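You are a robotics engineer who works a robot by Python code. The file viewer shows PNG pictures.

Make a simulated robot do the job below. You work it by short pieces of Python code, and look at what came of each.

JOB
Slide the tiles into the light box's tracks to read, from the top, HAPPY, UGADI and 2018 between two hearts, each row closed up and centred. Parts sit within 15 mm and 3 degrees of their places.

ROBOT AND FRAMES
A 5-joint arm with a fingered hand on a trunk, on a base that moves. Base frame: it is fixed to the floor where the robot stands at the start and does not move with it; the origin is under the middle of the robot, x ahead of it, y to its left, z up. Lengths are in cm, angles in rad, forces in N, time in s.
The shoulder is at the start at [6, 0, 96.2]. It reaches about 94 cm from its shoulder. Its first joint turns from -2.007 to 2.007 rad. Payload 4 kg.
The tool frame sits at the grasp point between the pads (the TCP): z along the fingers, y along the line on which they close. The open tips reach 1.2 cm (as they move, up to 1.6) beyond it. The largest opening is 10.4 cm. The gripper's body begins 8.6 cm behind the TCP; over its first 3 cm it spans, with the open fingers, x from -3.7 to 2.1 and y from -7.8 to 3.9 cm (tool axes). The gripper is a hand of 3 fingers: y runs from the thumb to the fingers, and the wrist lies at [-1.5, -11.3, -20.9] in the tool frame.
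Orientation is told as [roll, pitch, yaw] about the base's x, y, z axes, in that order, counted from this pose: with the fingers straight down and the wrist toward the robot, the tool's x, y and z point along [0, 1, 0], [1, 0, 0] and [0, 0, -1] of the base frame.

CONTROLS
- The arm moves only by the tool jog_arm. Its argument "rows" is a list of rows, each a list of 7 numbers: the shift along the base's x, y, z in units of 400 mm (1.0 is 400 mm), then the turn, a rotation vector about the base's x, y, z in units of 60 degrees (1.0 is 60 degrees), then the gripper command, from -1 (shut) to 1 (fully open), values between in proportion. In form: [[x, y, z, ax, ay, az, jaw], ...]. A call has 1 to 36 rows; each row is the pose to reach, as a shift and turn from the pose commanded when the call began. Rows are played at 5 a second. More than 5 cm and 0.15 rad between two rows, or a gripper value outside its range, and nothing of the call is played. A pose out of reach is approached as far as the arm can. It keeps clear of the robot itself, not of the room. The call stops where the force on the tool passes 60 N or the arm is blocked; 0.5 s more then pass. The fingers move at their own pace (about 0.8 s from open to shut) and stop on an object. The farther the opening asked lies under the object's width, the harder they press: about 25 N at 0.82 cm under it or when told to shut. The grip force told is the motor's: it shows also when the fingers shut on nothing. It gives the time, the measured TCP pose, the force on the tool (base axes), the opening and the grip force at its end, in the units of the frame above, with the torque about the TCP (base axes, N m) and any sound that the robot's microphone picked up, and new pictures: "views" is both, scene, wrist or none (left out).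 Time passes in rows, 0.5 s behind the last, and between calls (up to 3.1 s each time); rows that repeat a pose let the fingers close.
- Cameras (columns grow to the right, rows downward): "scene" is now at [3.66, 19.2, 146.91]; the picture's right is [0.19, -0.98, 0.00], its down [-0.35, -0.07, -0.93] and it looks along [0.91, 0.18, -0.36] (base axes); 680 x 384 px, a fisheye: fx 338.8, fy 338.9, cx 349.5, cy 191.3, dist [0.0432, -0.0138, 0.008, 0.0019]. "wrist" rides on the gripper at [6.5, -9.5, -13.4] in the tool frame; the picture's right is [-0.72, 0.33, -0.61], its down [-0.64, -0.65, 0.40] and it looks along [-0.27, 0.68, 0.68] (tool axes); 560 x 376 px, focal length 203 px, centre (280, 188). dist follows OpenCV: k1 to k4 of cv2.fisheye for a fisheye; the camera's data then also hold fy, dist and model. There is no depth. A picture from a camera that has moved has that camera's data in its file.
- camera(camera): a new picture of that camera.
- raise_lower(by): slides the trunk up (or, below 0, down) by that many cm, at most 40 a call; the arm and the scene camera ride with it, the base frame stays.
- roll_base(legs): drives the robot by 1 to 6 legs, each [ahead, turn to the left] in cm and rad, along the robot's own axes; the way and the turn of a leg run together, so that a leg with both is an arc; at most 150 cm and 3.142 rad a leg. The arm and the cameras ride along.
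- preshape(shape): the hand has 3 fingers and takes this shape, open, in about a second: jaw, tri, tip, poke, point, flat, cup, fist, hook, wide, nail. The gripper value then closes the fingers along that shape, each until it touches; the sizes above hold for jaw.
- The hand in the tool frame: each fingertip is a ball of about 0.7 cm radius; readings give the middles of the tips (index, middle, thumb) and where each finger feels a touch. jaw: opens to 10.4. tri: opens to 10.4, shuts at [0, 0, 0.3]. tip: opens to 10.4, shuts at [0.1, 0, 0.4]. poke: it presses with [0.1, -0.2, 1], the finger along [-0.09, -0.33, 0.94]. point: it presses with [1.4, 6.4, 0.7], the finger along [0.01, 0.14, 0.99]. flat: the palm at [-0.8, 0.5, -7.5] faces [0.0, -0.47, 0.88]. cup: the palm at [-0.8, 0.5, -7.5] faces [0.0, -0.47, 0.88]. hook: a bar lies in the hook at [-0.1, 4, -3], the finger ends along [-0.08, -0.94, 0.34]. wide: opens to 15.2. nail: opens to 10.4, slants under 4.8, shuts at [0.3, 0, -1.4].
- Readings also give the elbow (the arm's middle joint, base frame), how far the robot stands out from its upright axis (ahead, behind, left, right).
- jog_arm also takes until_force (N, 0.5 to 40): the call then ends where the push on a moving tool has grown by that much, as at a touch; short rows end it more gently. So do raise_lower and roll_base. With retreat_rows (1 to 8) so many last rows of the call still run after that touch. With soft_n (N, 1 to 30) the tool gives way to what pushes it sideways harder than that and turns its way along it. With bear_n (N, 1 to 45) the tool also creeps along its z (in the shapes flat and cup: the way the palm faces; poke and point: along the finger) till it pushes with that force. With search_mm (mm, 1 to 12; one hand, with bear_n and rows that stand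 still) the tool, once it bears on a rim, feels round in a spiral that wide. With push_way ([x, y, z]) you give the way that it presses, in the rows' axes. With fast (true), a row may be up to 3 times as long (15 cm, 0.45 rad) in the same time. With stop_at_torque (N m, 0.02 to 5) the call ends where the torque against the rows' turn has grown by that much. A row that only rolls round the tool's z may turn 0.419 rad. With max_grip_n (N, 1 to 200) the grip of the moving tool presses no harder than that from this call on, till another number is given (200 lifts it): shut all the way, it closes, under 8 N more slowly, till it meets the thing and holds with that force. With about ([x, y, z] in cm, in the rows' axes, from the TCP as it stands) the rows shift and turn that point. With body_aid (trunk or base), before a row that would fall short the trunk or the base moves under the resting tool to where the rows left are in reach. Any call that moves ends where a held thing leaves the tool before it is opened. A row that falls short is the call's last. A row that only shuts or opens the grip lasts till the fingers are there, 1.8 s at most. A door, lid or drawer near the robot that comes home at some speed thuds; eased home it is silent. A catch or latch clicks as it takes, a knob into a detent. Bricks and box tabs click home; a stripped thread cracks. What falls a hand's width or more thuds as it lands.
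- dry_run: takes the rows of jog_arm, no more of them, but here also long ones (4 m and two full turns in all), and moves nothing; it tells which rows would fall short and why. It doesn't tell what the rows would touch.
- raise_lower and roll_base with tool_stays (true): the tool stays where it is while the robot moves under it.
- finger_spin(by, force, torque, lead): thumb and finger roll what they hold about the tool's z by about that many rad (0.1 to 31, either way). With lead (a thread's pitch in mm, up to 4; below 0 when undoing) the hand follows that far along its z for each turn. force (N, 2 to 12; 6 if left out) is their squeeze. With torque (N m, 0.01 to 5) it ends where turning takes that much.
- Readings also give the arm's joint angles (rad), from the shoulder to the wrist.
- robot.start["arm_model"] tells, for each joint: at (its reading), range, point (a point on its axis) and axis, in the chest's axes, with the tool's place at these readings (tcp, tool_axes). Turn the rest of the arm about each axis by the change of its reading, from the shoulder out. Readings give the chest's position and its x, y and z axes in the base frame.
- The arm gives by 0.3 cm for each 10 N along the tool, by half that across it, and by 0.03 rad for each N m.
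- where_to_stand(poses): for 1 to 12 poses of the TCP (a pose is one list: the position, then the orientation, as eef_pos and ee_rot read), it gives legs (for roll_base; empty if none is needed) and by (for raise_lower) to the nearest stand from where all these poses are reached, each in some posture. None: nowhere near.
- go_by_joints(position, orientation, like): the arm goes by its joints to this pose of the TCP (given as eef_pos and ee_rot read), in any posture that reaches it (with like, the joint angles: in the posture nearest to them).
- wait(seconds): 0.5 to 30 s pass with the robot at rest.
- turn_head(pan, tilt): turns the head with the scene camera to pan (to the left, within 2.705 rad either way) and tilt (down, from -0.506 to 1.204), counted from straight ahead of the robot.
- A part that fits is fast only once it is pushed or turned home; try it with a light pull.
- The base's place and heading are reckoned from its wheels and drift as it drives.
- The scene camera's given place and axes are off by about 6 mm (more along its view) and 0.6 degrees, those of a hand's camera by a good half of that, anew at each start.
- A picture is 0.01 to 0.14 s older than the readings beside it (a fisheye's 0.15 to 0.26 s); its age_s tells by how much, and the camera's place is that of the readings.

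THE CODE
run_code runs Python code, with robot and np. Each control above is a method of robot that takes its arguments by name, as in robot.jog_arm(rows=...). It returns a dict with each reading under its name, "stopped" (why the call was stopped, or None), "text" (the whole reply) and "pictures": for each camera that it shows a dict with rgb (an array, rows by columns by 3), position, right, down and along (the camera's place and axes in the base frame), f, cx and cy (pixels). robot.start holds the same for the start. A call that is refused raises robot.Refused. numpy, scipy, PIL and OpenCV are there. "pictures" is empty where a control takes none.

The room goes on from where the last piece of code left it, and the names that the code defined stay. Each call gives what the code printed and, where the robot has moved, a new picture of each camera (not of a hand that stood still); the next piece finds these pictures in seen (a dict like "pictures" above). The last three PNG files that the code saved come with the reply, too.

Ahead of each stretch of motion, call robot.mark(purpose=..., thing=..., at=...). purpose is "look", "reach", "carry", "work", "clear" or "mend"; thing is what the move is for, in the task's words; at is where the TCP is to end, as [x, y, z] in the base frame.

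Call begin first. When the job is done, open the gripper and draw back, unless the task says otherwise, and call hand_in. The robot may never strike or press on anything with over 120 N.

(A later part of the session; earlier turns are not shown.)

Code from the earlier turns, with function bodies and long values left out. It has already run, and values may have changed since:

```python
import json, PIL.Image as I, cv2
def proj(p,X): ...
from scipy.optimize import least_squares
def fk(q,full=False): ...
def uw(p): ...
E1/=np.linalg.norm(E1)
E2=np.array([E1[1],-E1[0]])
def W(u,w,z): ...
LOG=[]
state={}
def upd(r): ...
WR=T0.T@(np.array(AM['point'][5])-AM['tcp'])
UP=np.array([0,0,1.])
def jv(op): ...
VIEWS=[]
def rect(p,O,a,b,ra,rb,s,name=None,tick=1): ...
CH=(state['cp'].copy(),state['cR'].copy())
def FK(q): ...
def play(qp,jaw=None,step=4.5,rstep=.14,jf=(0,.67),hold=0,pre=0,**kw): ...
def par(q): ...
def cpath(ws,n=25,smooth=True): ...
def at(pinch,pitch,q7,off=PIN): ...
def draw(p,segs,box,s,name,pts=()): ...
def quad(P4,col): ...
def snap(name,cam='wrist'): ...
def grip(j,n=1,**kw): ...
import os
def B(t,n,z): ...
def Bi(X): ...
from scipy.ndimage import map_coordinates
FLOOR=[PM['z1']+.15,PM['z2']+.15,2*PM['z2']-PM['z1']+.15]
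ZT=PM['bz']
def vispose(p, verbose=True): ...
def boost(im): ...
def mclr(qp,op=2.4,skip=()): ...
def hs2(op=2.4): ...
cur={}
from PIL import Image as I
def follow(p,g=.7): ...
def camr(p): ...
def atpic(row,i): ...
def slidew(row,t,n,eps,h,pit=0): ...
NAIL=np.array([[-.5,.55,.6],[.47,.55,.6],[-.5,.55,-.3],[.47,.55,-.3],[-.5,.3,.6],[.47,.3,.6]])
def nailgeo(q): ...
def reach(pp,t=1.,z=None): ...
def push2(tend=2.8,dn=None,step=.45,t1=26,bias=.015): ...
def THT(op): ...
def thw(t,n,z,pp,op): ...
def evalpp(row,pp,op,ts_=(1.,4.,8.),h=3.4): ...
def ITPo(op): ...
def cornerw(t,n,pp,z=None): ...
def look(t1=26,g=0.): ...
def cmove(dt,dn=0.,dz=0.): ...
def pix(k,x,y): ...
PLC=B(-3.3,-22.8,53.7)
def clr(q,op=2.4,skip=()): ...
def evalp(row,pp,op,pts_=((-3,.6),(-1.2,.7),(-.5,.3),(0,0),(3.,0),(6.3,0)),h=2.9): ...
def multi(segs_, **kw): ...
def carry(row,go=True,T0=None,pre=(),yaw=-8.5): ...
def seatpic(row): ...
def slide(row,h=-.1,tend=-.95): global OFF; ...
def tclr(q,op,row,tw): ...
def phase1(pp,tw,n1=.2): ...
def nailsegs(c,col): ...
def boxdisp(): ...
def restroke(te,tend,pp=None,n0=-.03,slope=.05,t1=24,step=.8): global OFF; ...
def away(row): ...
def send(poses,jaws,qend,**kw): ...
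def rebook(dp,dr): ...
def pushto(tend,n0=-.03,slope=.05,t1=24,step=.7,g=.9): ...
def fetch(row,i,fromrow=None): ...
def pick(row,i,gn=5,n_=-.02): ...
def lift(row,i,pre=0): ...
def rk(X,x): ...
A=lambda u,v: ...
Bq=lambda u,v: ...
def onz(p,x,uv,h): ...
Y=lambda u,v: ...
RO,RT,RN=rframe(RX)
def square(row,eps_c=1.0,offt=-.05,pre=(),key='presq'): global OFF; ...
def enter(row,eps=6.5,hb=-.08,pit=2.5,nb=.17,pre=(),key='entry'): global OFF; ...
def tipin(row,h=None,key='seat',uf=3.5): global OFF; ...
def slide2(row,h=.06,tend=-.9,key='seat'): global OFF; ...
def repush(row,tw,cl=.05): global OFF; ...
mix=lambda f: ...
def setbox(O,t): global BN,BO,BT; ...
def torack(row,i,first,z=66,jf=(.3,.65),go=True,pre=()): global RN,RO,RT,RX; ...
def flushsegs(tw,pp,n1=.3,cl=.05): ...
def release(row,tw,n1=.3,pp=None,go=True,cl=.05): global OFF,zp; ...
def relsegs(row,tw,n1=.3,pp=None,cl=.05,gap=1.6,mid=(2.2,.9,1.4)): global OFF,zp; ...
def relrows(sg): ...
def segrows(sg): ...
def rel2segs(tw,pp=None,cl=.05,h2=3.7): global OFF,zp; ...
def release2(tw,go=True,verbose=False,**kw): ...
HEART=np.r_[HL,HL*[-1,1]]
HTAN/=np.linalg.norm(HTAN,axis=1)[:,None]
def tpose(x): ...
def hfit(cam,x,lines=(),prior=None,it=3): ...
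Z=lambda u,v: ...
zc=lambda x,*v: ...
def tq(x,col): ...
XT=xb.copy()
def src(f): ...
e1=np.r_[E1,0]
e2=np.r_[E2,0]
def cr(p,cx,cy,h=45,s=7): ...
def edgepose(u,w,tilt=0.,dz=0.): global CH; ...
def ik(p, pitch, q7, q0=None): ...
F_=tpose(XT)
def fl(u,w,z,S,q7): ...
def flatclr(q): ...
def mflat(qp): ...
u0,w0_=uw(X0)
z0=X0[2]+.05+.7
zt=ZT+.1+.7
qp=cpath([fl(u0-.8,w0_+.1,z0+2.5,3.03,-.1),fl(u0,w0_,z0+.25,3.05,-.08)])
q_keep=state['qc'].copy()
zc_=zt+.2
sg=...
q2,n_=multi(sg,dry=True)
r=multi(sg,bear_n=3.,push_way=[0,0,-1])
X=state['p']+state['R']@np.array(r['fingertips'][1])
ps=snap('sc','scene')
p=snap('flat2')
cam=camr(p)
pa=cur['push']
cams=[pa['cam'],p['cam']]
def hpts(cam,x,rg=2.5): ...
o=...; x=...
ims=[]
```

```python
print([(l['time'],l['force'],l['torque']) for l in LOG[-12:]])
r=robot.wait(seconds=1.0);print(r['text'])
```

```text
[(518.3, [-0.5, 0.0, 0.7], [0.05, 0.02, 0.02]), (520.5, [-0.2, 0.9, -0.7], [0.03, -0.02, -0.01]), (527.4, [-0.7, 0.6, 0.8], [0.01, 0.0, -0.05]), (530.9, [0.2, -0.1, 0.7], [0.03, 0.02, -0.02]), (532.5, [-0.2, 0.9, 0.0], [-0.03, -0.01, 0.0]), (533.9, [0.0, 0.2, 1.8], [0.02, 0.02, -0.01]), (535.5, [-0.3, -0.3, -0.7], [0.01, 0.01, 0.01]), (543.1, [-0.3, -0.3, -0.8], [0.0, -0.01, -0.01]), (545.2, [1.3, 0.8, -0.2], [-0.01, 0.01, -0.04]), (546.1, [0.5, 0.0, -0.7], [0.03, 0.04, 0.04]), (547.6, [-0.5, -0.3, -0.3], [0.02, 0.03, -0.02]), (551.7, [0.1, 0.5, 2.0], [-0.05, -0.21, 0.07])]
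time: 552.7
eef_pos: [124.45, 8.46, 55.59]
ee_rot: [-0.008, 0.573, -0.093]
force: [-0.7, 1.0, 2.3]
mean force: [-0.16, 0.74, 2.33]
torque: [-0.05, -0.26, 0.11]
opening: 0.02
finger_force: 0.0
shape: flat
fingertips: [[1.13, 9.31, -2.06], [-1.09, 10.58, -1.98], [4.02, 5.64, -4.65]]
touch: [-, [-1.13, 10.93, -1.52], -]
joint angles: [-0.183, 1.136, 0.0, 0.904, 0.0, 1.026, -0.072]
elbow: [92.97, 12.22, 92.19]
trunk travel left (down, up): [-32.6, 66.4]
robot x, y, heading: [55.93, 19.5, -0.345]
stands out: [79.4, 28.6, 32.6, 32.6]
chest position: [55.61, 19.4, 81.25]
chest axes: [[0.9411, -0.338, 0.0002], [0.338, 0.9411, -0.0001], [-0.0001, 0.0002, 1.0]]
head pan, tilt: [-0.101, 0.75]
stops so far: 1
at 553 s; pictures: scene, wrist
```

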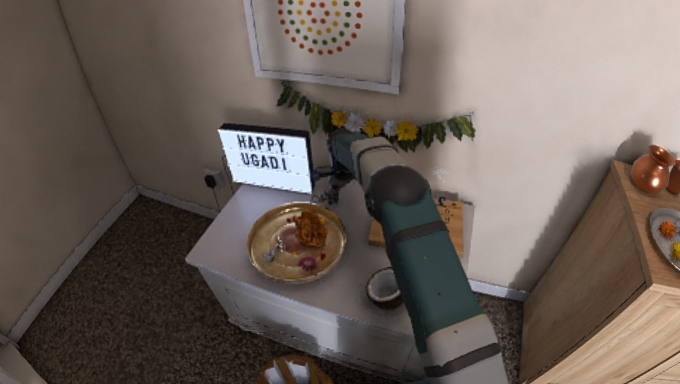

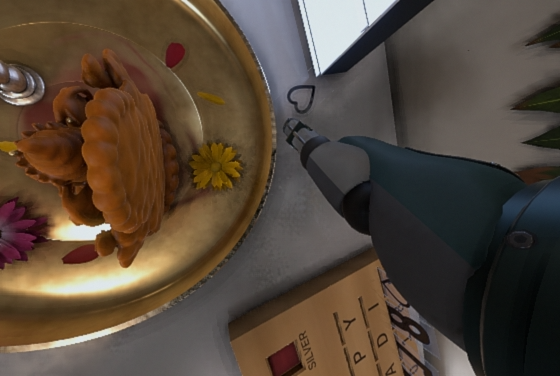

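```python
for l in LOG:
    if 'force' in l and np.linalg.norm(l['force'])>2.6:
        print(l['time'],np.round(np.r_[uw(l['eef_pos']),l['eef_pos'][2]],1),'F',l['force'],'grip',l['finger_force'],'op',l['opening'],l.get('stopped'),[t is not None for t in l.get('touch',[])] if l.get('touch') else '')
```

```text
186.0 [22.9 33.3 57.7] F [-1.4, 3.3, 2.7] grip 0.0 op 2.9 None [True, True, False]
306.3 [53.4 35.6 63.8] F [-0.8, -1.6, 2.3] grip 4.3 op 0.02 stopped in row 6: the force on the tool changed by as much as was asked; the commanded pose now lies on the row's line, as far along as the tool got [True, False, True]
342.8 [54.  34.7 63.7] F [-0.2, -1.0, 2.6] grip 4.1 op 0.0 None [True, False, True]
448.6 [27.7 33.2 59. ] F [-1.9, 3.0, -0.4] grip 12.1 op 0.0 None [True, False, True]
450.7 [28.  33.3 59.5] F [1.9, 0.4, -6.1] grip 12.3 op 0.0 None [True, False, True]
at 553 s; pictures: none, as the robot has not moved
```

```python
FT=np.array(state['r']['fingertips'][1])
def bookz(e=0.):
    # take the creep of a bearing call into the commanded pose
    w=par(state['qc']);dz=(state['p']-FK(state['qc'])[0])[2]-e;state['qc']=ik(w[:3]+dz*UP,*w[3:])[0];print('booked %.2f'%dz)
def tipnow():
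    X=state['p']+state['R']@FT;print('middle tip',uw(X),'h %.2f'%(X[2]-ZT));return X
bookz(.05)
X=FK(state['qc'])[0]+FK(state['qc'])[1]@FT;print(uw(X),X[2]-ZT)
ws=[fl(45.6,32.9,ZT+1.7,3.07,-.06),fl(50.3,32.2,ZT+2.1,3.05,-.08),fl(u0-.2,w0_-.2,ZT+1.45,3.05,-.08)]
qp=cpath(ws);print(mflat(qp))
robot.mark(purpose='mend',thing='fallen heart tile: set the fingertip on it again',at=[float(x) for x in ws[-1][:3]])
r=play(qp,step=1.8);tipnow()
r=grip(1.,6,bear_n=3.,push_way=[0,0,-1]);tipnow()
ps=snap('sc','scene');I.fromarray(boost(draw(ps,[],(280,150,400,270),8,None))).save('b.png')
```

```text
booked -0.59
[44.84 32.99] 0.5621156241957692
{'idol': (1.9, 'th2'), 'plate': (1.5, 'idx2'), 'box': (4.1, 'idx'), 'rack': (10.5, 'kn'), 'coco': (22.0, 'th3')}
5 rows t 554.2 | err [0.01 0.03 0.17] [-0.  3. 11.] F [0.3, 0.6, 0.2] T [0.0, -0.02, -0.02] op 0.02 grip 0.1 chest 81.25 []
middle tip [51.84 31.67] h 1.59
6 rows t 555.5 | err [ 0.09  0.04 -0.2 ] [-2. -5.  9.] F [-1.0, -0.3, 2.4] T [-0.02, -0.23, -0.01] op 0.02 grip 0.0 chest 81.25 ['mean force: [-0.4, -0.03, 1.18]', 'touch: [-, [-1.27, 11.23, -1.63], -]']
middle tip [51.91 31.76] h 1.30
at 556 s; pictures: scene, wrist, b.png
```

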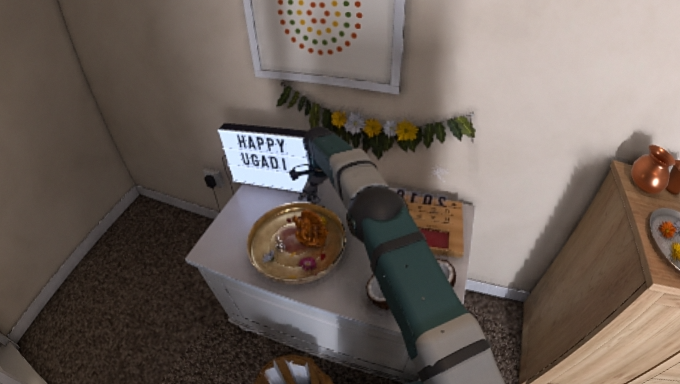

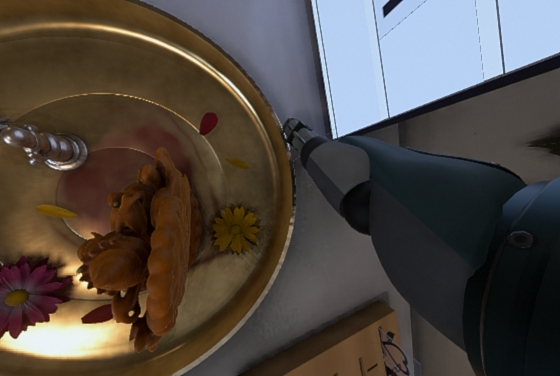

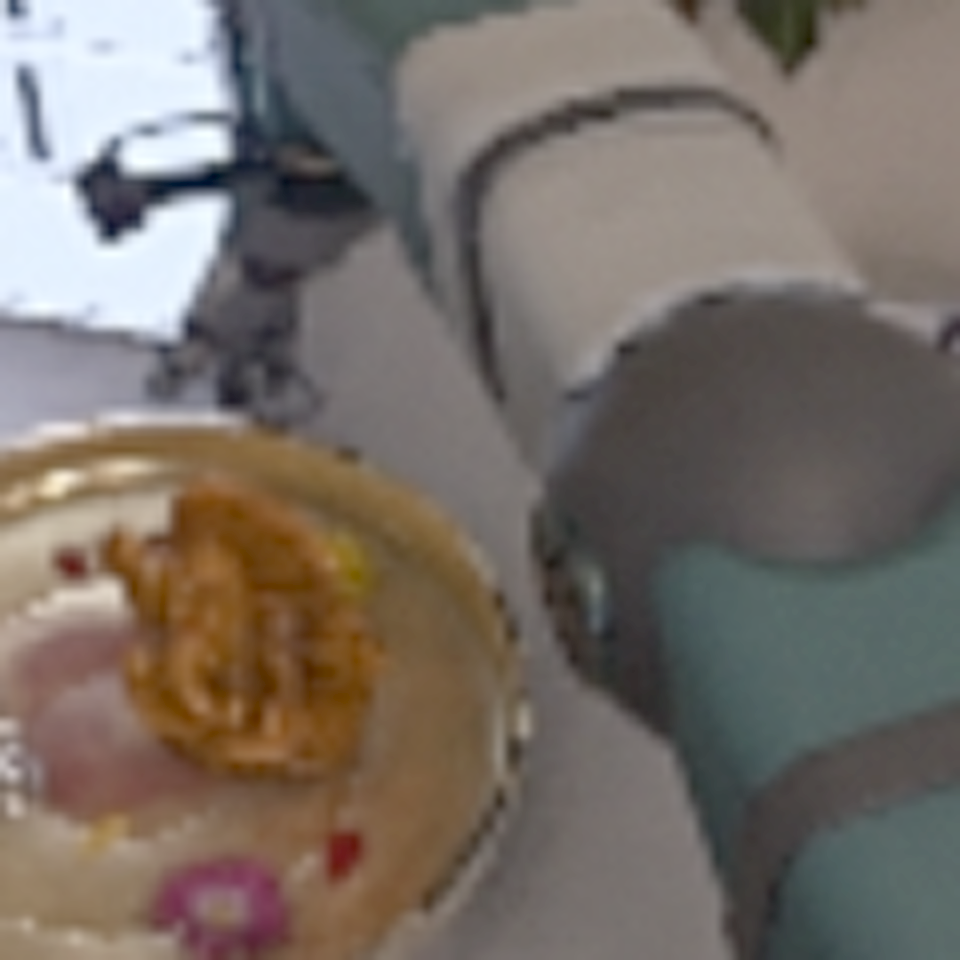

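```python
n=0
for l in LOG:
    t=l.get('touch')
    if t and any(x is not None for x in t):
        n+=1
        if l['finger_force']<1 or n%6==0:
            print(l['time'],l['shape'],'op',l['opening'],'g',l['finger_force'],[None if x is None else (np.array(x)-l['fingertips'][i]).round(2).tolist() for i,x in enumerate(t)],'F %.1f'%np.linalg.norm(l['force']))
```

```text
66.4 tip op 0.0 g 3.9 [[-0.11, -0.53, -0.08], None, [0.06, 0.59, 0.03]] F 1.1
77.2 tip op 8.61 g 0.1 [[0.3, 0.51, 0.58], None, None] F 2.2
79.7 tip op 8.65 g 0.0 [[-0.58, 0.51, 0.63], None, None] F 1.0
89.7 tip op 3.71 g 4.9 [[0.01, -0.47, -0.01], None, [0.03, 0.57, 0.0]] F 0.8
114.7 tip op 0.0 g 4.0 [[-0.01, -0.59, -0.13], None, [0.1, 0.63, 0.0]] F 0.5
124.4 tip op 8.73 g 0.1 [[-0.44, 0.61, 0.64], None, None] F 1.4
125.8 tip op 8.79 g 0.0 [[-0.49, 0.74, 0.57], None, None] F 1.1
133.1 tip op 8.58 g 0.0 [[-0.49, 0.54, 0.59], None, None] F 1.3
137.6 tip op 8.58 g 0.2 [[-0.28, 0.47, 0.5], None, None] F 1.7
161.3 tip op 0.0 g 4.3 [[-0.06, -0.5, -0.19], None, [0.08, 0.62, 0.05]] F 0.2
171.4 tip op 8.55 g 0.1 [[-0.34, 0.4, 0.63], None, None] F 0.7
186.0 tip op 2.9 g 0.0 [[-0.1, -0.44, 0.24], [0.65, 0.79, 1.92], None] F 4.5
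198.6 tip op 0.04 g 4.1 [[0.0, -0.5, -0.16], None, [0.01, 0.47, 0.01]] F 0.8
211.0 tip op 8.78 g 0.1 [[0.41, 0.49, 0.66], None, None] F 1.1
214.4 tip op 8.57 g 0.0 [[-0.5, 0.54, 0.54], None, None] F 1.0
238.4 tip op 0.0 g 4.3 [[-0.07, -0.55, -0.03], None, [0.17, 0.44, 0.19]] F 0.7
249.0 tip op 0.0 g 3.6 [[-0.11, -0.42, -0.05], None, [0.13, 0.45, 0.16]] F 2.2
259.7 tip op 8.56 g 0.1 [[-0.37, 0.49, 0.61], None, None] F 0.9
262.8 tip op 8.56 g 0.1 [[-0.43, 0.52, 0.6], None, None] F 0.9
265.3 tip op 8.67 g 0.0 [[-0.51, 0.48, 0.57], None, None] F 0.1
267.4 tip op 8.69 g 0.1 [[-0.61, 0.45, 0.58], None, None] F 1.3
271.9 tip op 8.9 g 0.1 [[0.28, 0.58, 0.66], None, None] F 1.4
272.8 tip op 8.54 g 0.0 [[0.02, 0.47, 0.56], None, None] F 0.7
274.7 tip op 8.55 g 0.1 [[-0.47, 0.51, 0.63], None, None] F 0.7
282.0 tip op 8.38 g 0.0 [[-0.55, 0.54, 0.58], None, None] F 1.3
292.3 tip op 0.02 g 5.2 [[0.08, -0.64, 0.01], None, [0.14, 0.54, -0.08]] F 0.5
317.9 tip op 9.52 g 0.0 [[-0.42, 0.63, 0.4], None, None] F 1.0
342.8 tip op 0.0 g 4.1 [[-0.05, -0.55, -0.02], None, [0.03, 0.6, 0.11]] F 2.8
376.2 tip op 0.03 g 4.3 [[-0.05, -0.45, -0.07], None, [0.13, 0.61, 0.05]] F 0.7
413.0 tip op 0.0 g 4.1 [[0.08, -0.56, -0.15], None, [0.19, 0.55, 0.06]] F 0.8
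421.7 tip op 0.0 g 4.3 [[0.03, -0.5, -0.02], None, [0.04, 0.64, 0.06]] F 1.0
429.2 tip op 9.58 g 0.0 [[-0.53, 0.68, 0.32], None, None] F 0.8
450.7 tip op 0.0 g 12.3 [[-0.04, -0.36, 0.2], None, [-0.06, 0.35, -0.4]] F 6.4
471.6 tip op 0.0 g 3.7 [[0.2, -0.43, -0.03], None, [0.01, 0.64, 0.03]] F 0.9
495.8 tip op 9.57 g 0.0 [[-0.51, 0.65, 0.39], None, None] F 1.7
518.3 tip op 0.42 g 5.2 [[-0.11, -0.41, 0.08], None, [0.12, 0.11, -1.04]] F 0.9
535.5 tip op 0.0 g 4.0 [[0.01, -0.47, -0.05], None, [-0.06, 0.45, -0.01]] F 0.8
551.7 flat op 0.02 g 0.1 [None, [0.02, 0.29, 0.45], None] F 2.1
555.5 flat op 0.02 g 0.0 [None, [-0.16, 0.68, 0.29], None] F 2.6
at 556 s; pictures: none, as the robot has not moved
```

```python
p3=snap('flat3');cs=[camr(VIEWS[174]),camr(VIEWS[177]),camr(p3)]
rows_=[]
for z in (58.5,60.5,62.5):
    rows_.append(np.hstack([rect(c_,W(0,0,z),-e1,e2,(-56,-38),(10,26),24,'t.png',2)*0+np.array(I.open('t.png')) for c_ in cs]))
os.remove('t.png');I.fromarray(boost(np.vstack(rows_))).save('a.png')
```

```text
at 556 s; pictures: a.png
```

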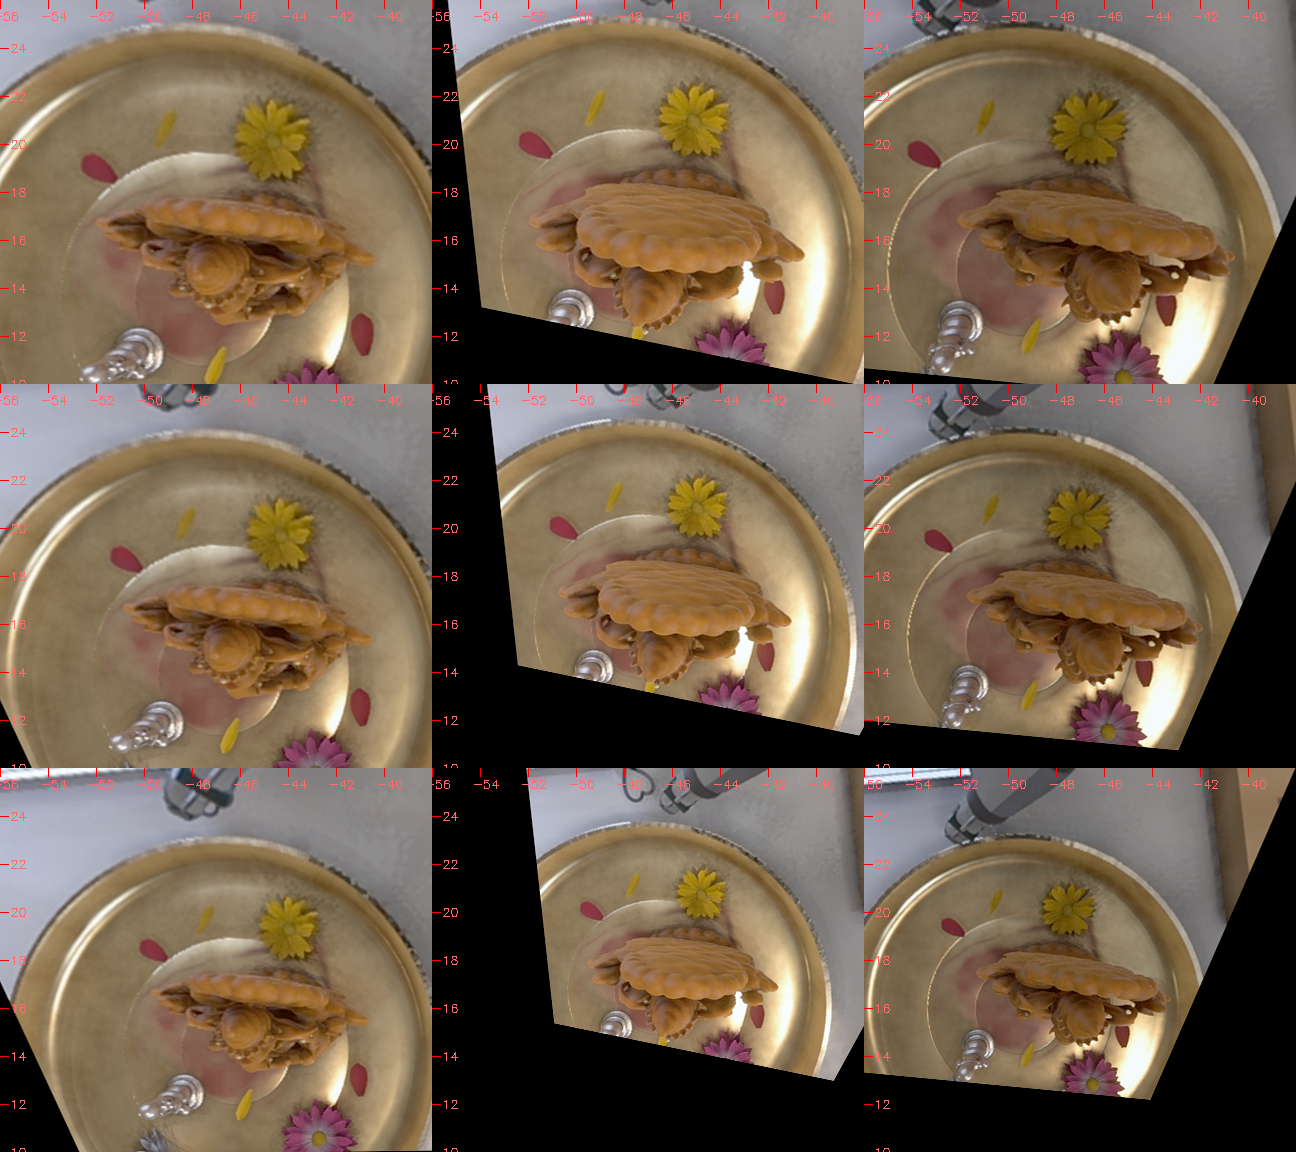

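```python
def flatclr(q):
    P_,R=FK(q);out={}
    sp=dict(idx=((1.13,9.31,-2.06),.75),idx2=((1.0,6.5,-4.2),.95),mid2=((-1.1,7.4,-4.),.95),kn=((0,3,-6),2.3),th=((4.1,5.6,-4.65),.95),th1=((3.9,2.8,-5.7),1.2),th2=((3.3,-.5,-7),1.7),th3=((1,-3.5,-9),2.7),cam=((6.5,-9.5,-13.4),2.4),palm=((-.6,.5,-10),3.3))
    for nm,(c_,r_) in sp.items():
        X=P_+R@np.array(c_);z=X[2];t,n,_=Bi(X);u_,w_=uw(X);d=X-RO;rt,rn=d@RT,d@RN;bx=lambda a,c,h:np.linalg.norm(np.maximum(np.abs(np.array(a)-c)-h,0))
        for k,v in dict(idol=min(bx([u_,w_,z],[46.2,15.2,55],[5.6,3.4,5.5]),bx([u_,w_,z],[46.2,15.7,57],[3.6,2.3,5.9])),plate=np.hypot(max(np.hypot(*(X-PLC)[:2])-14.4,0),max(z-53.8,0)),box=bx([t,n,z],[15,1.8,61.9],[15,2.1,11.1]),rack=bx([rt,rn,z],[13.45,10,52],[13.45,10,1.6]),coco=np.hypot(max(np.hypot(u_-20.5,w_-6)-5.5,0),max(z-58,0))).items():
            if k not in out or v-r_<out[k][0]:out[k]=(round(float(v-r_),1),nm)
    return out
bookz(.12)
def tipcmd():
    X=FK(state['qc'])[0]+FK(state['qc'])[1]@FT;return np.r_[uw(X),X[2]]
a,b,z=tipcmd();print(a,b,z-ZT)
sg=[dict(ws=[fl(a,b,z-.1,2.8,-.08)],rstep=.07,hold=2),dict(ws=[fl(a-.9,b,z-.1,2.8,-.08),fl(a-1.3,b+.05,z-.45,2.8,-.08),fl(a-2.,b+.25,z-.48,2.8,-.08)],step=.22),dict(ws=[fl(a-5.5,b+.8,z-.48,2.8,-.07)],step=.7)]
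q2,n_=multi(sg,dry=True);c_=mflat(q2);print(n_,c_);assert min(v[0] for v in c_.values())>.9
robot.mark(purpose='mend',thing="fallen heart tile: slide it to the cabinet's front edge",at=[float(x) for x in fl(33,-2.3,zt,2.85,.55)[:3]])
r=multi(sg,bear_n=3.,push_way=[0,0,-1]);tipnow()
ps=snap('sc','scene');I.fromarray(boost(draw(ps,[],(280,150,400,270),8,None))).save('b.png')
```

```text
booked -0.32
51.7421036343353 31.766287660817103 1.1234610230425517
25 {'idol': (1.1, 'th3'), 'plate': (0.1, 'idx2'), 'box': (4.2, 'mid2'), 'rack': (10.5, 'kn'), 'coco': (18.4, 'th3')}
Traceback (most recent call last):
  File "code301", line 15, in <module>
    q2,n_=multi(sg,dry=True);c_=mflat(q2);print(n_,c_);assert min(v[0] for v in c_.values())>.9
                                                              ^^^^^^^^^^^^^^^^^^^^^^^^^^^^^^^^^
AssertionError
at 556 s; pictures: none, as the robot has not moved
```

```python
cs=[camr(VIEWS[172]),camr(VIEWS[174]),camr(VIEWS[177]),camr(p3)]
def polar(c_,z,cu=50.1,cw=13.1):
    A_,Rr=np.meshgrid(np.radians(np.arange(-110,50,.25)),np.arange(16.5,12,-.025))
    X=W(cu,cw,z)+(Rr*np.sin(A_))[...,None]*e1+(Rr*np.cos(A_))[...,None]*e2
    uv=proj(c_,X.reshape(-1,3)).reshape(A_.shape+(2,)).astype(np.float32);im=cv2.remap(c_['rgb'],uv[...,0],uv[...,1],cv2.INTER_CUBIC)
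    for rr in (13,14,15,16):
        im[int((16.5-rr)*40),::6]=(255,0,0)
    return im
I.fromarray(boost(np.hstack([np.vstack([polar(c_,z) for c_ in cs]) for z in (52.8,53.8)]))).save('a.png')
print([np.r_[uw(c_['position']),c_['position'][2]].round(1) for c_ in cs])
```

```text
[array([43.3, 20.2, 67.1]), array([41.6, 16.4, 76.7]), array([44.1, 20.3, 71.5]), array([49.5, 18.9, 71.8])]
at 556 s; pictures: a.png
```

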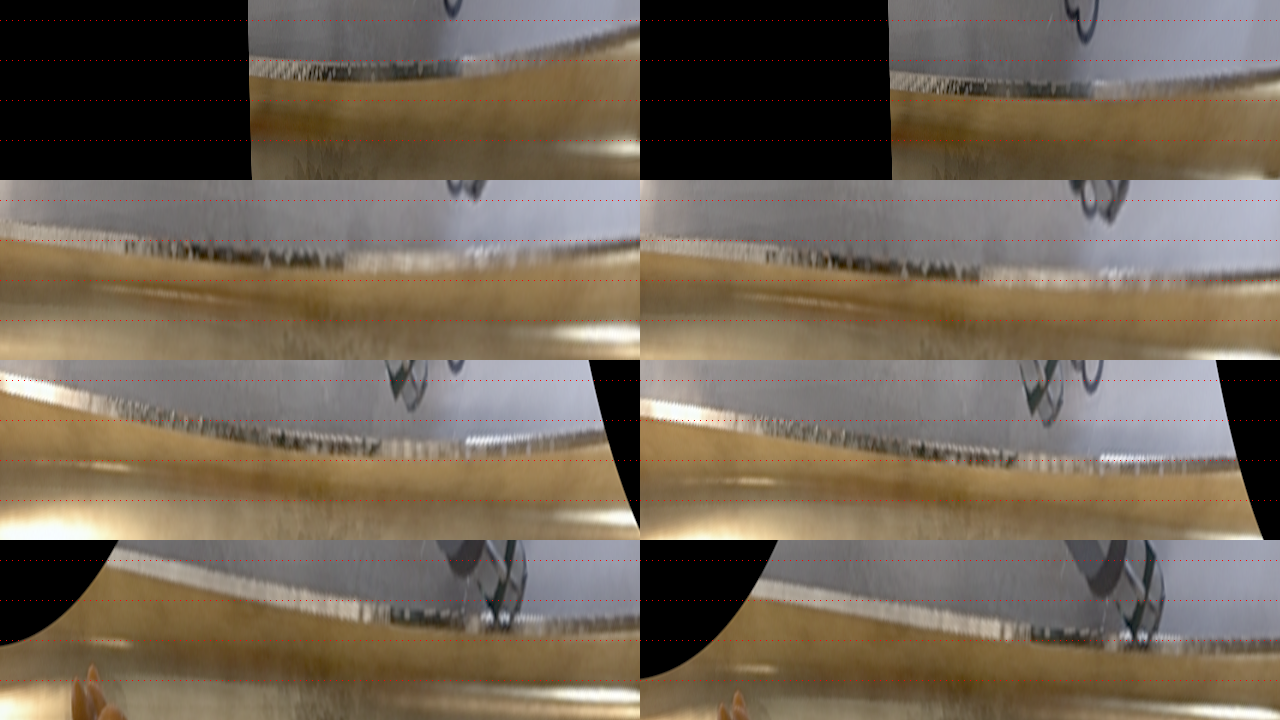

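```python
PLC2=W(49.5,12.8,0)
def flatclr(q):
    P_,R=FK(q);out={}
    sp=dict(idx=((1.13,9.31,-2.06),.7),idx1=((1.1,8.,-3.2),.85),idx2=((1.0,6.5,-4.2),.95),idx3=((1.0,5.3,-5),1.),mid2=((-1.1,7.4,-4.),.95),kn=((0,3,-6),2.3),th=((4.05,5.64,-4.65),.75),th0=((4.,4.4,-5.1),.95),th1=((3.9,2.8,-5.7),1.2),th2=((3.3,-.5,-7),1.7),th3=((1,-3.5,-9),2.7),cam=((6.5,-9.5,-13.4),2.4),palm=((-.6,.5,-10),3.3))
    for nm,(c_,r_) in sp.items():
        X=P_+R@np.array(c_);z=X[2];t,n,_=Bi(X);u_,w_=uw(X);d=X-RO;rt,rn=d@RT,d@RN;bx=lambda a,c,h:np.linalg.norm(np.maximum(np.abs(np.array(a)-c)-h,0))
        rr=np.hypot(*(X-PLC2)[:2])
        for k,v in dict(idol=min(bx([u_,w_,z],[46.2,15.2,55],[5.6,3.4,5.5]),bx([u_,w_,z],[46.2,15.7,57],[3.6,2.3,5.9])),plate=np.hypot(max(rr-14.1,13.5-rr,0),max(z-54.8,0)),box=bx([t,n,z],[15,1.8,61.9],[15,2.1,11.1]),rack=bx([rt,rn,z],[13.45,10,52],[13.45,10,1.6]),coco=np.hypot(max(np.hypot(u_-20.5,w_-6)-5.5,0),max(z-58,0))).items():
            if k not in out or v-r_<out[k][0]:out[k]=(round(float(v-r_),2),nm)
    return out
a1,b1=uw(B(*F_(.35,4.6)))+[-.15,-.05];print(a1,b1)
for S_,q_ in ((2.9,0),(2.9,.15),(2.9,.3),(2.85,.3)):
    z1=z+.14
    sg=[dict(ws=[fl(a1,b1,z1,3.05,-.08)],step=.6),dict(ws=[fl(a1,b1,z1-.1,S_,q_)],rstep=.09,hold=1),dict(ws=[fl(a1-.7,b1-.05,z1-.12,S_,q_),fl(a1-1.2,b1,z1-.6,S_,q_),fl(a1-2.,b1+.3,z1-.64,S_,q_)],step=.22),dict(ws=[fl(a1-6,b1+1.3,z1-.64,S_,q_)],step=.8)]
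    q2,n_=multi(sg,dry=True);print(S_,q_,n_,mflat(q2),(FK(q2[-1])[1].T@-UP).round(2))
```

```text
52.749697997059464 32.933012925999996
Traceback (most recent call last):
  File "code303", line 16, in <module>
    q2,n_=multi(sg,dry=True);print(S_,q_,n_,mflat(q2),(FK(q2[-1])[1].T@-UP).round(2))
          ~~~~~^^^^^^^^^^^^^
  File "code159", line 6, in multi
    qp=cpath(sg['ws'],sg.get('n',25)) if sg.get('ws') else [state['qc']]*2;state['qc']=qp[-1];allq+=qp
       ~~~~~^^^^^^^^^^^^^^^^^^^^^^^^^
  File "code34", line 50, in cpath
    assert e<0.08,('unreachable',e)
           ^^^^^^
AssertionError: ('unreachable', np.float64(0.14855940065397338))
at 556 s; pictures: none, as the robot has not moved
```

```python
print(tipcmd())
for S_,q_ in ((2.9,0),(2.9,.15),(2.9,.3),(2.85,.3)):
    z1=z+.14
    sg=[dict(ws=[fl(a1,b1,z1,3.0,-.05)],step=.6),dict(ws=[fl(a1,b1,z1-.1,S_,q_)],rstep=.09,hold=1),dict(ws=[fl(a1-.7,b1-.05,z1-.12,S_,q_),fl(a1-1.2,b1,z1-.6,S_,q_),fl(a1-2.,b1+.3,z1-.64,S_,q_)],step=.22),dict(ws=[fl(a1-6,b1+1.3,z1-.64,S_,q_)],step=.8)]
    q2,n_=multi(sg,dry=True);print(S_,q_,n_,mflat(q2),(FK(q2[-1])[1].T@-UP).round(2),q2[25].round(2))
```

```text
[51.74 31.77 51.91]
2.9 0 25 {'idol': (3.03, 'th3'), 'plate': (0.44, 'th'), 'box': (2.83, 'mid2'), 'rack': (11.57, 'kn'), 'coco': (21.42, 'th3')} [0.   0.39 0.92] [-0.27  1.3   0.59  1.11 -0.05]
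2.9 0.15 26 {'idol': (2.73, 'th3'), 'plate': (0.93, 'th'), 'box': (2.83, 'mid2'), 'rack': (12.05, 'kn'), 'coco': (21.99, 'th3')} [-0.04  0.4   0.92] [-0.27  1.3   0.59  1.11 -0.05]
2.9 0.3 28 {'idol': (2.58, 'th3'), 'plate': (1.19, 'th'), 'box': (2.63, 'idx'), 'rack': (12.55, 'kn'), 'coco': (22.68, 'th3')} [-0.07  0.4   0.91] [-0.27  1.3   0.59  1.11 -0.05]
2.85 0.3 28 {'idol': (2.07, 'th3'), 'plate': (0.95, 'kn'), 'box': (2.65, 'idx'), 'rack': (12.27, 'palm'), 'coco': (22.02, 'th3')} [-0.08  0.36  0.93] [-0.27  1.3   0.59  1.11 -0.05]
at 556 s; pictures: none, as the robot has not moved
```

```python
S_,q_=2.87,.25
sg=[dict(ws=[fl(a1,b1,z1,3.0,-.05)],step=.6),dict(ws=[fl(a1,b1,z1-.12,S_,q_)],rstep=.11,hold=1),dict(ws=[fl(a1-.7,b1-.05,z1-.14,S_,q_),fl(a1-1.2,b1,z1-.6,S_,q_),fl(a1-2.,b1+.3,z1-.64,S_,q_)],step=.22),dict(ws=[fl(a1-6,b1+1.3,z1-.64,S_,q_)],step=.8)]
q2,n_=multi(sg,dry=True);c_=mflat(q2);print(n_,c_);assert min(v[0] for v in c_.values())>.9
robot.mark(purpose='mend',thing="fallen heart tile: slide it to the cabinet's front edge",at=[float(x) for x in fl(33,-2.3,zt,2.9,.55)[:3]])
r=multi(sg,bear_n=3.,push_way=[0,0,-1]);tipnow();print(np.array(r['touch'][1])-FT if r.get('touch') else None)
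ps=snap('sc','scene');I.fromarray(boost(draw(ps,[],(280,150,400,270),8,None))).save('b.png')
```

```text
27 {'idol': (2.3, 'th3'), 'plate': (1.05, 'kn'), 'box': (2.72, 'idx'), 'rack': (12.24, 'kn'), 'coco': (22.04, 'th3')}
27 rows t 561.4 | err [0.11 0.04 0.08] [-4. -5. 11.] F [0.5, 0.1, 1.1] T [-0.06, -0.13, 0.06] op 0.02 grip 0.1 chest 81.25 ['touch: [-, [-1.1, 10.67, -1.42], -]']
middle tip [46.97 34.27] h 0.77
[-0.01  0.09  0.56]
at 561 s; pictures: scene, wrist, b.png
```

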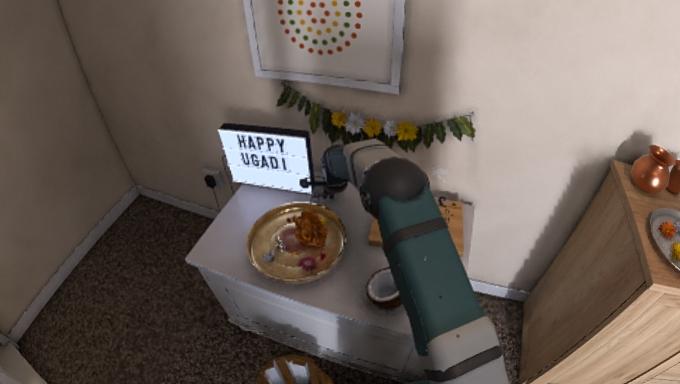

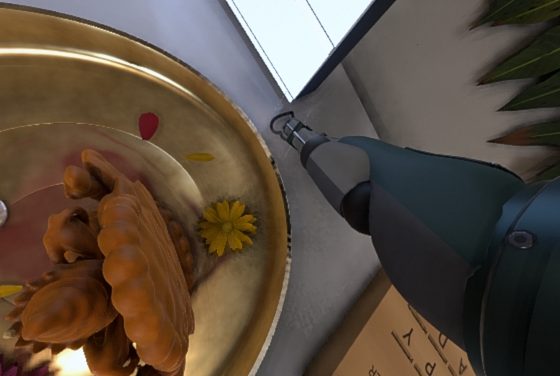

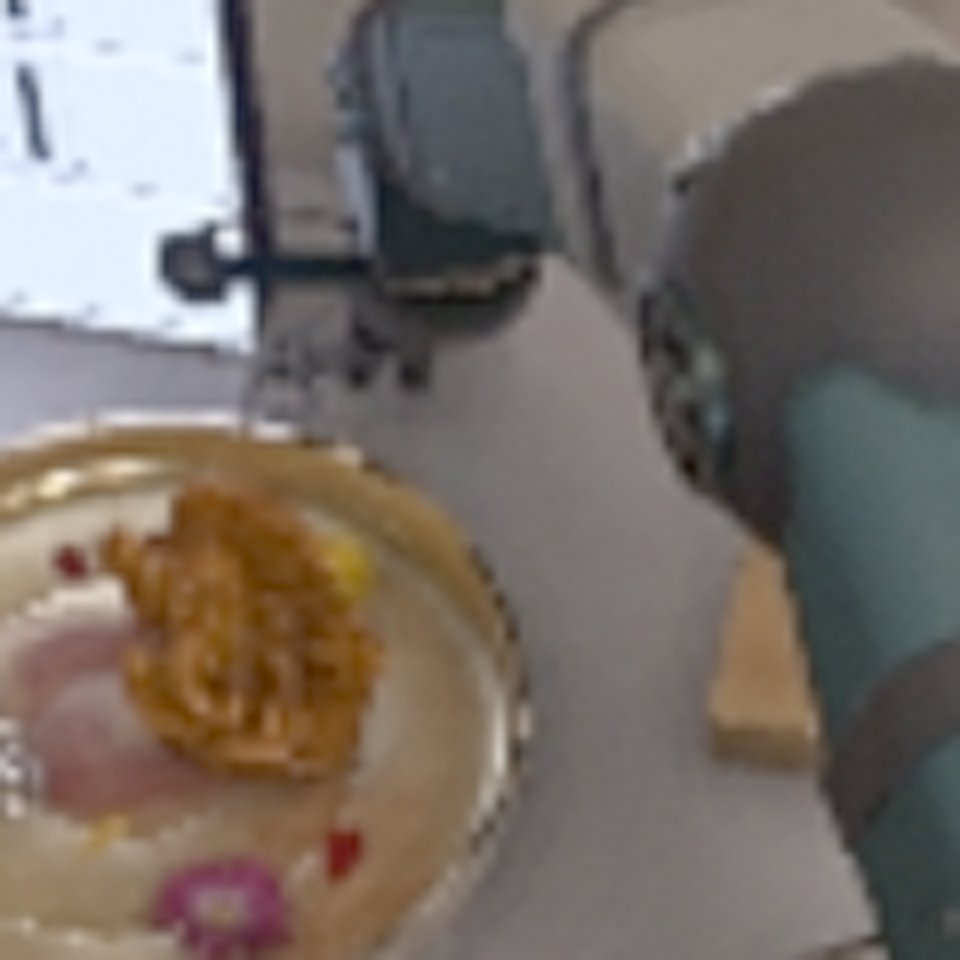

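```python
p=snap('flat4');cam=camr(p)
im=rect(cam,W(0,0,ZT+.05),-e1,e2,(-58,-44),(25,39),60,'a.png',1);I.fromarray(boost(np.array(I.open('a.png')))).save('a.png')
follow(p,0.)
I.fromarray(boost(draw(cam,[],(250,80,330,160),10,None))).save('b.png')
```

```text
box moved t 0.06 n -0.07 turn 0.03 deg ['rail1', 'rail2', 'back', 'face1', 'face2', 'bot'] cost 12.1
at 561 s; pictures: a.png, b.png
```

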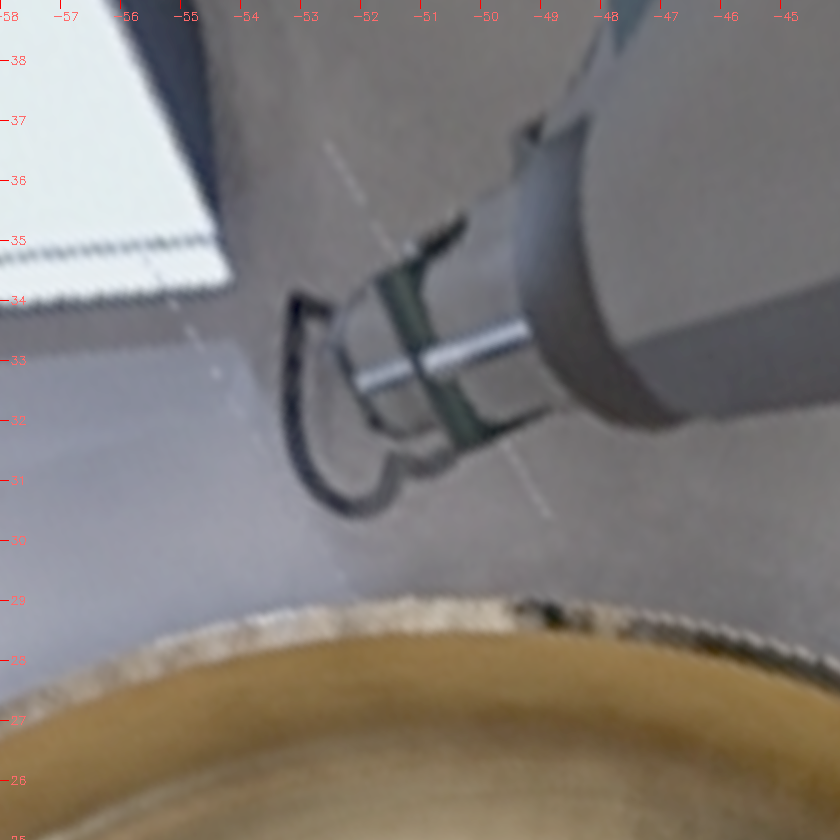

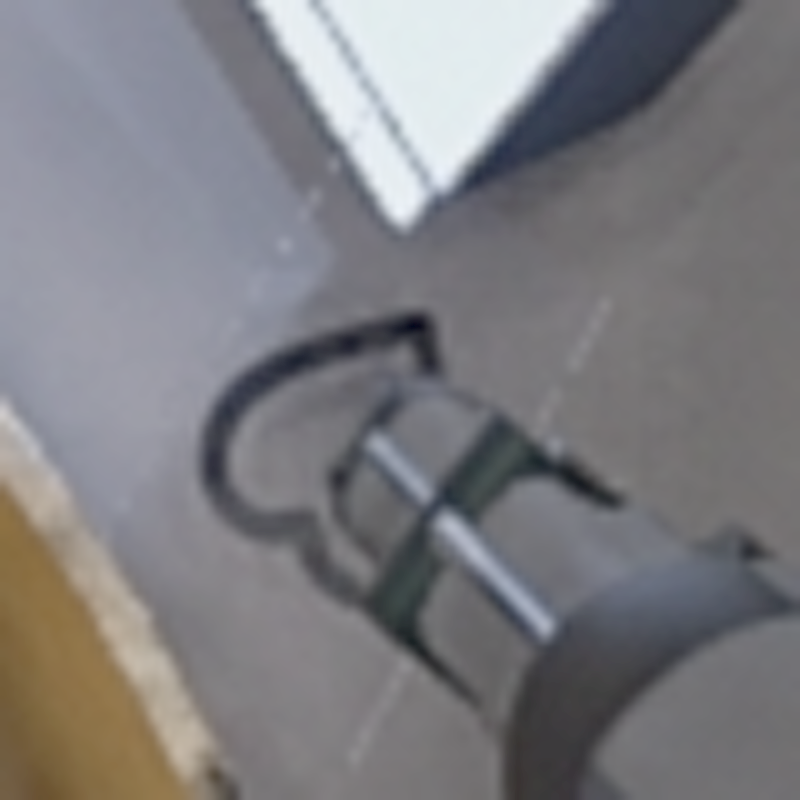

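```python
bookz(.1)
a,b,z=tipcmd()
wH=np.r_[W(42.,30,59.3),2.62,-.8]
qp=cpath([fl(a-.1,b+.1,z+1.6,2.86,.2),fl(a+.6,b+.5,z+4.5,2.78,-.15),wH]);c_=mflat(qp);print(c_,clr(qp[-1],10.4))
assert min(v[0] for v in c_.values())>.9
robot.mark(purpose='mend',thing='fallen heart tile: set a nail behind its edge',at=[float(x) for x in at(W(54,30.6,ZT+.1),2.55,-1.,ITPo(9.6)+NAIL[1])[:3]])
r=play(qp,step=3.)
r=upd(robot.preshape(shape='tip'));state['jaw']=1.;print(r['fingertips'],r['opening'])
```

```text
booked -0.02
{'idol': (3.43, 'th3'), 'plate': (1.52, 'th0'), 'box': (3.54, 'idx'), 'rack': (12.09, 'kn'), 'coco': (18.67, 'cam')} {'box': (6.3, 'i1'), 'wall': (11.1, 'mid'), 'idol': (5.8, 'palm'), 'plate': (5.3, 'i1'), 'table': (7.3, 'i1'), 'coco': (18.0, 'cam')}
10 rows t 563.8 | err [-0.07  0.15  0.2 ] [-2. -3.  8.] F [0.0, -0.2, -0.5] T [-0.04, -0.01, -0.02] op 0.02 grip 0.1 chest 81.25 []
[[0.08, 5.88, 0.16], [-0.9, -0.33, -4.37], [1.13, -5.1, 0.35]] 9.94
at 565 s; pictures: scene, wrist
```

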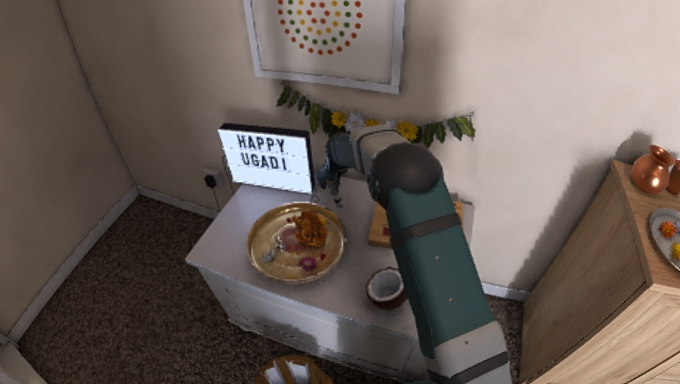

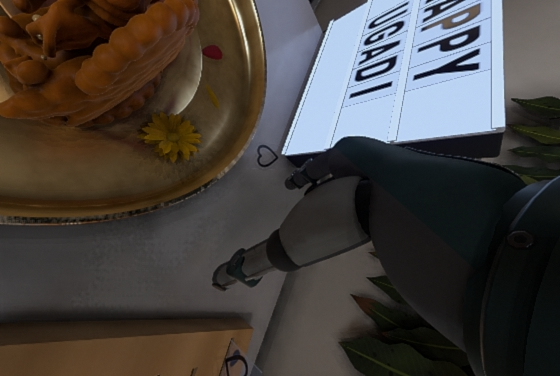

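```python
def clr(q,op=2.4,skip=()):
    p,R=FK(q);out={}
    def put(k,v,nm):
        if k not in out or v<out[k][0]:out[k]=(round(float(v),1),nm)
    sp=[(nm,p+R@np.array(c_),r_) for nm,(c_,r_) in hs2(op).items()]
    el=CH[0]+CH[1]@fk(q,True)[2][2];wr=p+R@WR
    sp+=[('fore',wr+(el-wr)*f,4.5) for f in (.2,.4)]
    ca=p+R@np.array([6.5,-9.5,-13.4]);sp+=[('camarm',(ca+p+R@np.array([0,-7,-15.]))/2,2.)]
    bx=lambda a,c,h:np.linalg.norm(np.maximum(np.abs(np.array(a)-c)-h,0))
    for nm,X,r_ in sp:
        t,n,z=Bi(X);u_,w_=uw(X)
        if nm not in skip:
            d=bx([t,n,z],[15,1.9,61.9],[15,1.9,11.1])
            for f in FLOOR+[FLOOR[0]+7.135]: d=min(d,np.linalg.norm(np.maximum(np.abs([t-15,n+.17,z-f+.15])-[15,.17,.4],0)))
            put('box',d-r_,nm)
        wall=45.7+u_/40;put('wall',min(wall-w_,np.hypot(max(wall-(3.8 if 22<u_<52 else 2.5)-w_,0),max(66-z,0)))-r_,nm)
        put('idol',min(bx([u_,w_,z],[46.2,15.2,55],[5.6,3.4,5.5]),bx([u_,w_,z],[46.2,15.7,57],[3.6,2.3,5.9]))-r_,nm)
        put('plate',np.hypot(max(np.hypot(u_-49.5,w_-12.8)-14.1,0),max(z-54.8,0))-r_,nm)
        if not(LOW and nm in('thumb','t1','i1')):put('table',bx([u_,w_,z],[40,21.2,ZT/2],[40,24.5,ZT/2])-r_,nm)
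        if LOW:d=X-RO;put('rack',bx([d@RT,d@RN,z],[13.45,10,52],[13.45,10,1.6])-r_,nm)
        put('coco',np.hypot(max(min(np.hypot(u_-20.5,w_-6),np.hypot(u_-9,w_-13))-5.5,0),max(z-58,0))-r_,nm)
    return out
LOW=True
hd=lambda v:np.degrees(np.arctan2(v[:2]@E1,v[:2]@E2))
dirw=lambda a:np.sin(np.radians(a))*e1+np.cos(np.radians(a))*e2
Ls=B(*F_(1.73+.9,2.9));Ls[2]=ZT;print(uw(Ls))
res_=[]
for S_ in np.arange(2.2,2.9,.1):
    for q7 in list(np.arange(-1.8,-.3,.15))+list(np.arange(.3,1.8,.15)):
        best={};ok=True
        for s_ in (0,2,4,6.5):
            R=FK(ik(W(52,31,52),S_,q7)[0])[1];g=R.T@-UP;nc=NAIL[np.argmax(NAIL@g)]
            w=at(Ls+s_*dirw(-65),S_,q7,ITPo(9.6)+nc);q,e=ik(w[:3],*w[3:])
            if e>.05 or q[2]<.3:ok=False;break
            for k,v in clr(q,9.6).items():
                if k not in best or v<best[k]:best[k]=v
        if ok and g[1]>.05:res_.append((min(v[0] for v in best.values()),round(S_,2),round(q7,2),round(hd(R[:,1])),g.round(2),{k:v for k,v in best.items() if v[0]<2}))
for x in sorted(res_,key=lambda x:-x[0])[:14]:print(x)
```

```text
[53.89 30.32]
(2.6, np.float64(2.8), np.float64(-0.9), 85, array([0.26, 0.4 , 0.88]), {})
(2.4, np.float64(2.8), np.float64(-1.05), 93, array([0.29, 0.43, 0.85]), {})
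(2.1, np.float64(2.8), np.float64(-1.2), 100, array([0.31, 0.47, 0.83]), {})
(1.7, np.float64(2.7), np.float64(-1.2), 98, array([0.4 , 0.42, 0.82]), {'idol': (1.8, 'cam'), 'plate': (1.7, 'i3')})
(1.7, np.float64(2.8), np.float64(-0.75), 77, array([0.23, 0.37, 0.9 ]), {'plate': (1.7, 'thumb')})
(1.5, np.float64(2.7), np.float64(-1.35), 105, array([0.42, 0.47, 0.78]), {'plate': (1.5, 'i2')})
(1.5, np.float64(2.7), np.float64(-1.05), 91, array([0.37, 0.37, 0.85]), {'idol': (1.5, 'cam')})
(1.4, np.float64(2.7), np.float64(-0.9), 83, array([0.33, 0.33, 0.88]), {'idol': (1.4, 'cam')})
(1.4, np.float64(2.8), np.float64(1.35), -27, array([-0.33,  0.51,  0.8 ]), {'plate': (1.4, 'mid')})
(1.3, np.float64(2.7), np.float64(-1.5), 112, array([0.43, 0.52, 0.74]), {'plate': (1.3, 'i2')})
(1.2, np.float64(2.8), np.float64(1.2), -20, array([-0.31,  0.47,  0.83]), {'plate': (1.2, 'thumb')})
(1.2, np.float64(2.8), np.float64(1.5), -34, array([-0.33,  0.55,  0.77]), {'plate': (1.2, 'mid')})
(1.1, np.float64(2.7), np.float64(-0.75), 76, array([0.29, 0.29, 0.91]), {'idol': (1.5, 'cam'), 'plate': (1.1, 't1')})
(1.1, np.float64(2.8), np.float64(1.65), -42, array([-0.33,  0.59,  0.74]), {'plate': (1.1, 'mid')})
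at 565 s; pictures: none, as the robot has not moved
```

```python
PO=(2.8,-.9);NP=ITPo(9.6)+NAIL[1]
def nl(X,z,o=None,pt=None):return at(np.r_[X[:2],z],*(o or PO),NP if pt is None else pt)
Ls=B(*F_(1.73+1.1,3.2))
ws=[nl(Ls+2.5*dirw(-75),ZT+3.6),nl(Ls+.2*dirw(-75),ZT+1.6),nl(Ls,ZT+.4)]
qp=cpath(ws);c_=mclr(qp,9.6);print(c_,qp[-1]);assert min(v[0] for v in c_.values())>1.2
r=play(qp,step=2.2,jaw=jv(9.6))
p=snap('e1');cam=camr(p);X=p['tp']+p['tR']@NP;print(uw(X),X[2]-ZT,r['fingertips'],r.get('touch'))
Q=[B(*F_(*v)) for v in ((1.73,0),(1.73,6.7),(-1.73,6.7),(-1.73,0))]
I.fromarray(boost(np.hstack([draw(cam,[],(235,135,335,235),7,None),draw(cam,quad(Q,(0,255,0)),(235,135,335,235),7,None,[(X,(255,0,0))])]))).save('a.png')
```

```text
{'box': (2.4, 'mid'), 'wall': (10.9, 'mid'), 'idol': (3.5, 'cam'), 'plate': (2.9, 'i2'), 'rack': (7.8, 'thumb'), 'coco': (18.7, 'cam'), 'table': (3.4, 'i2')} [-0.29  1.41  0.42  0.98 -0.9 ]
6 rows t 566.4 | err [0.06 0.34 0.15] [-3. -2.  8.] F [0.3, -0.5, 0.0] T [0.0, -0.01, 0.0] op 9.57 grip 0.1 chest 81.25 []
[54.51 30.25] 0.548053502108047 [[-0.02, 5.08, 0.47], [-0.95, -0.35, -4.71], [-0.01, -5.63, 0.28]] None
at 566 s; pictures: scene, wrist, a.png
```

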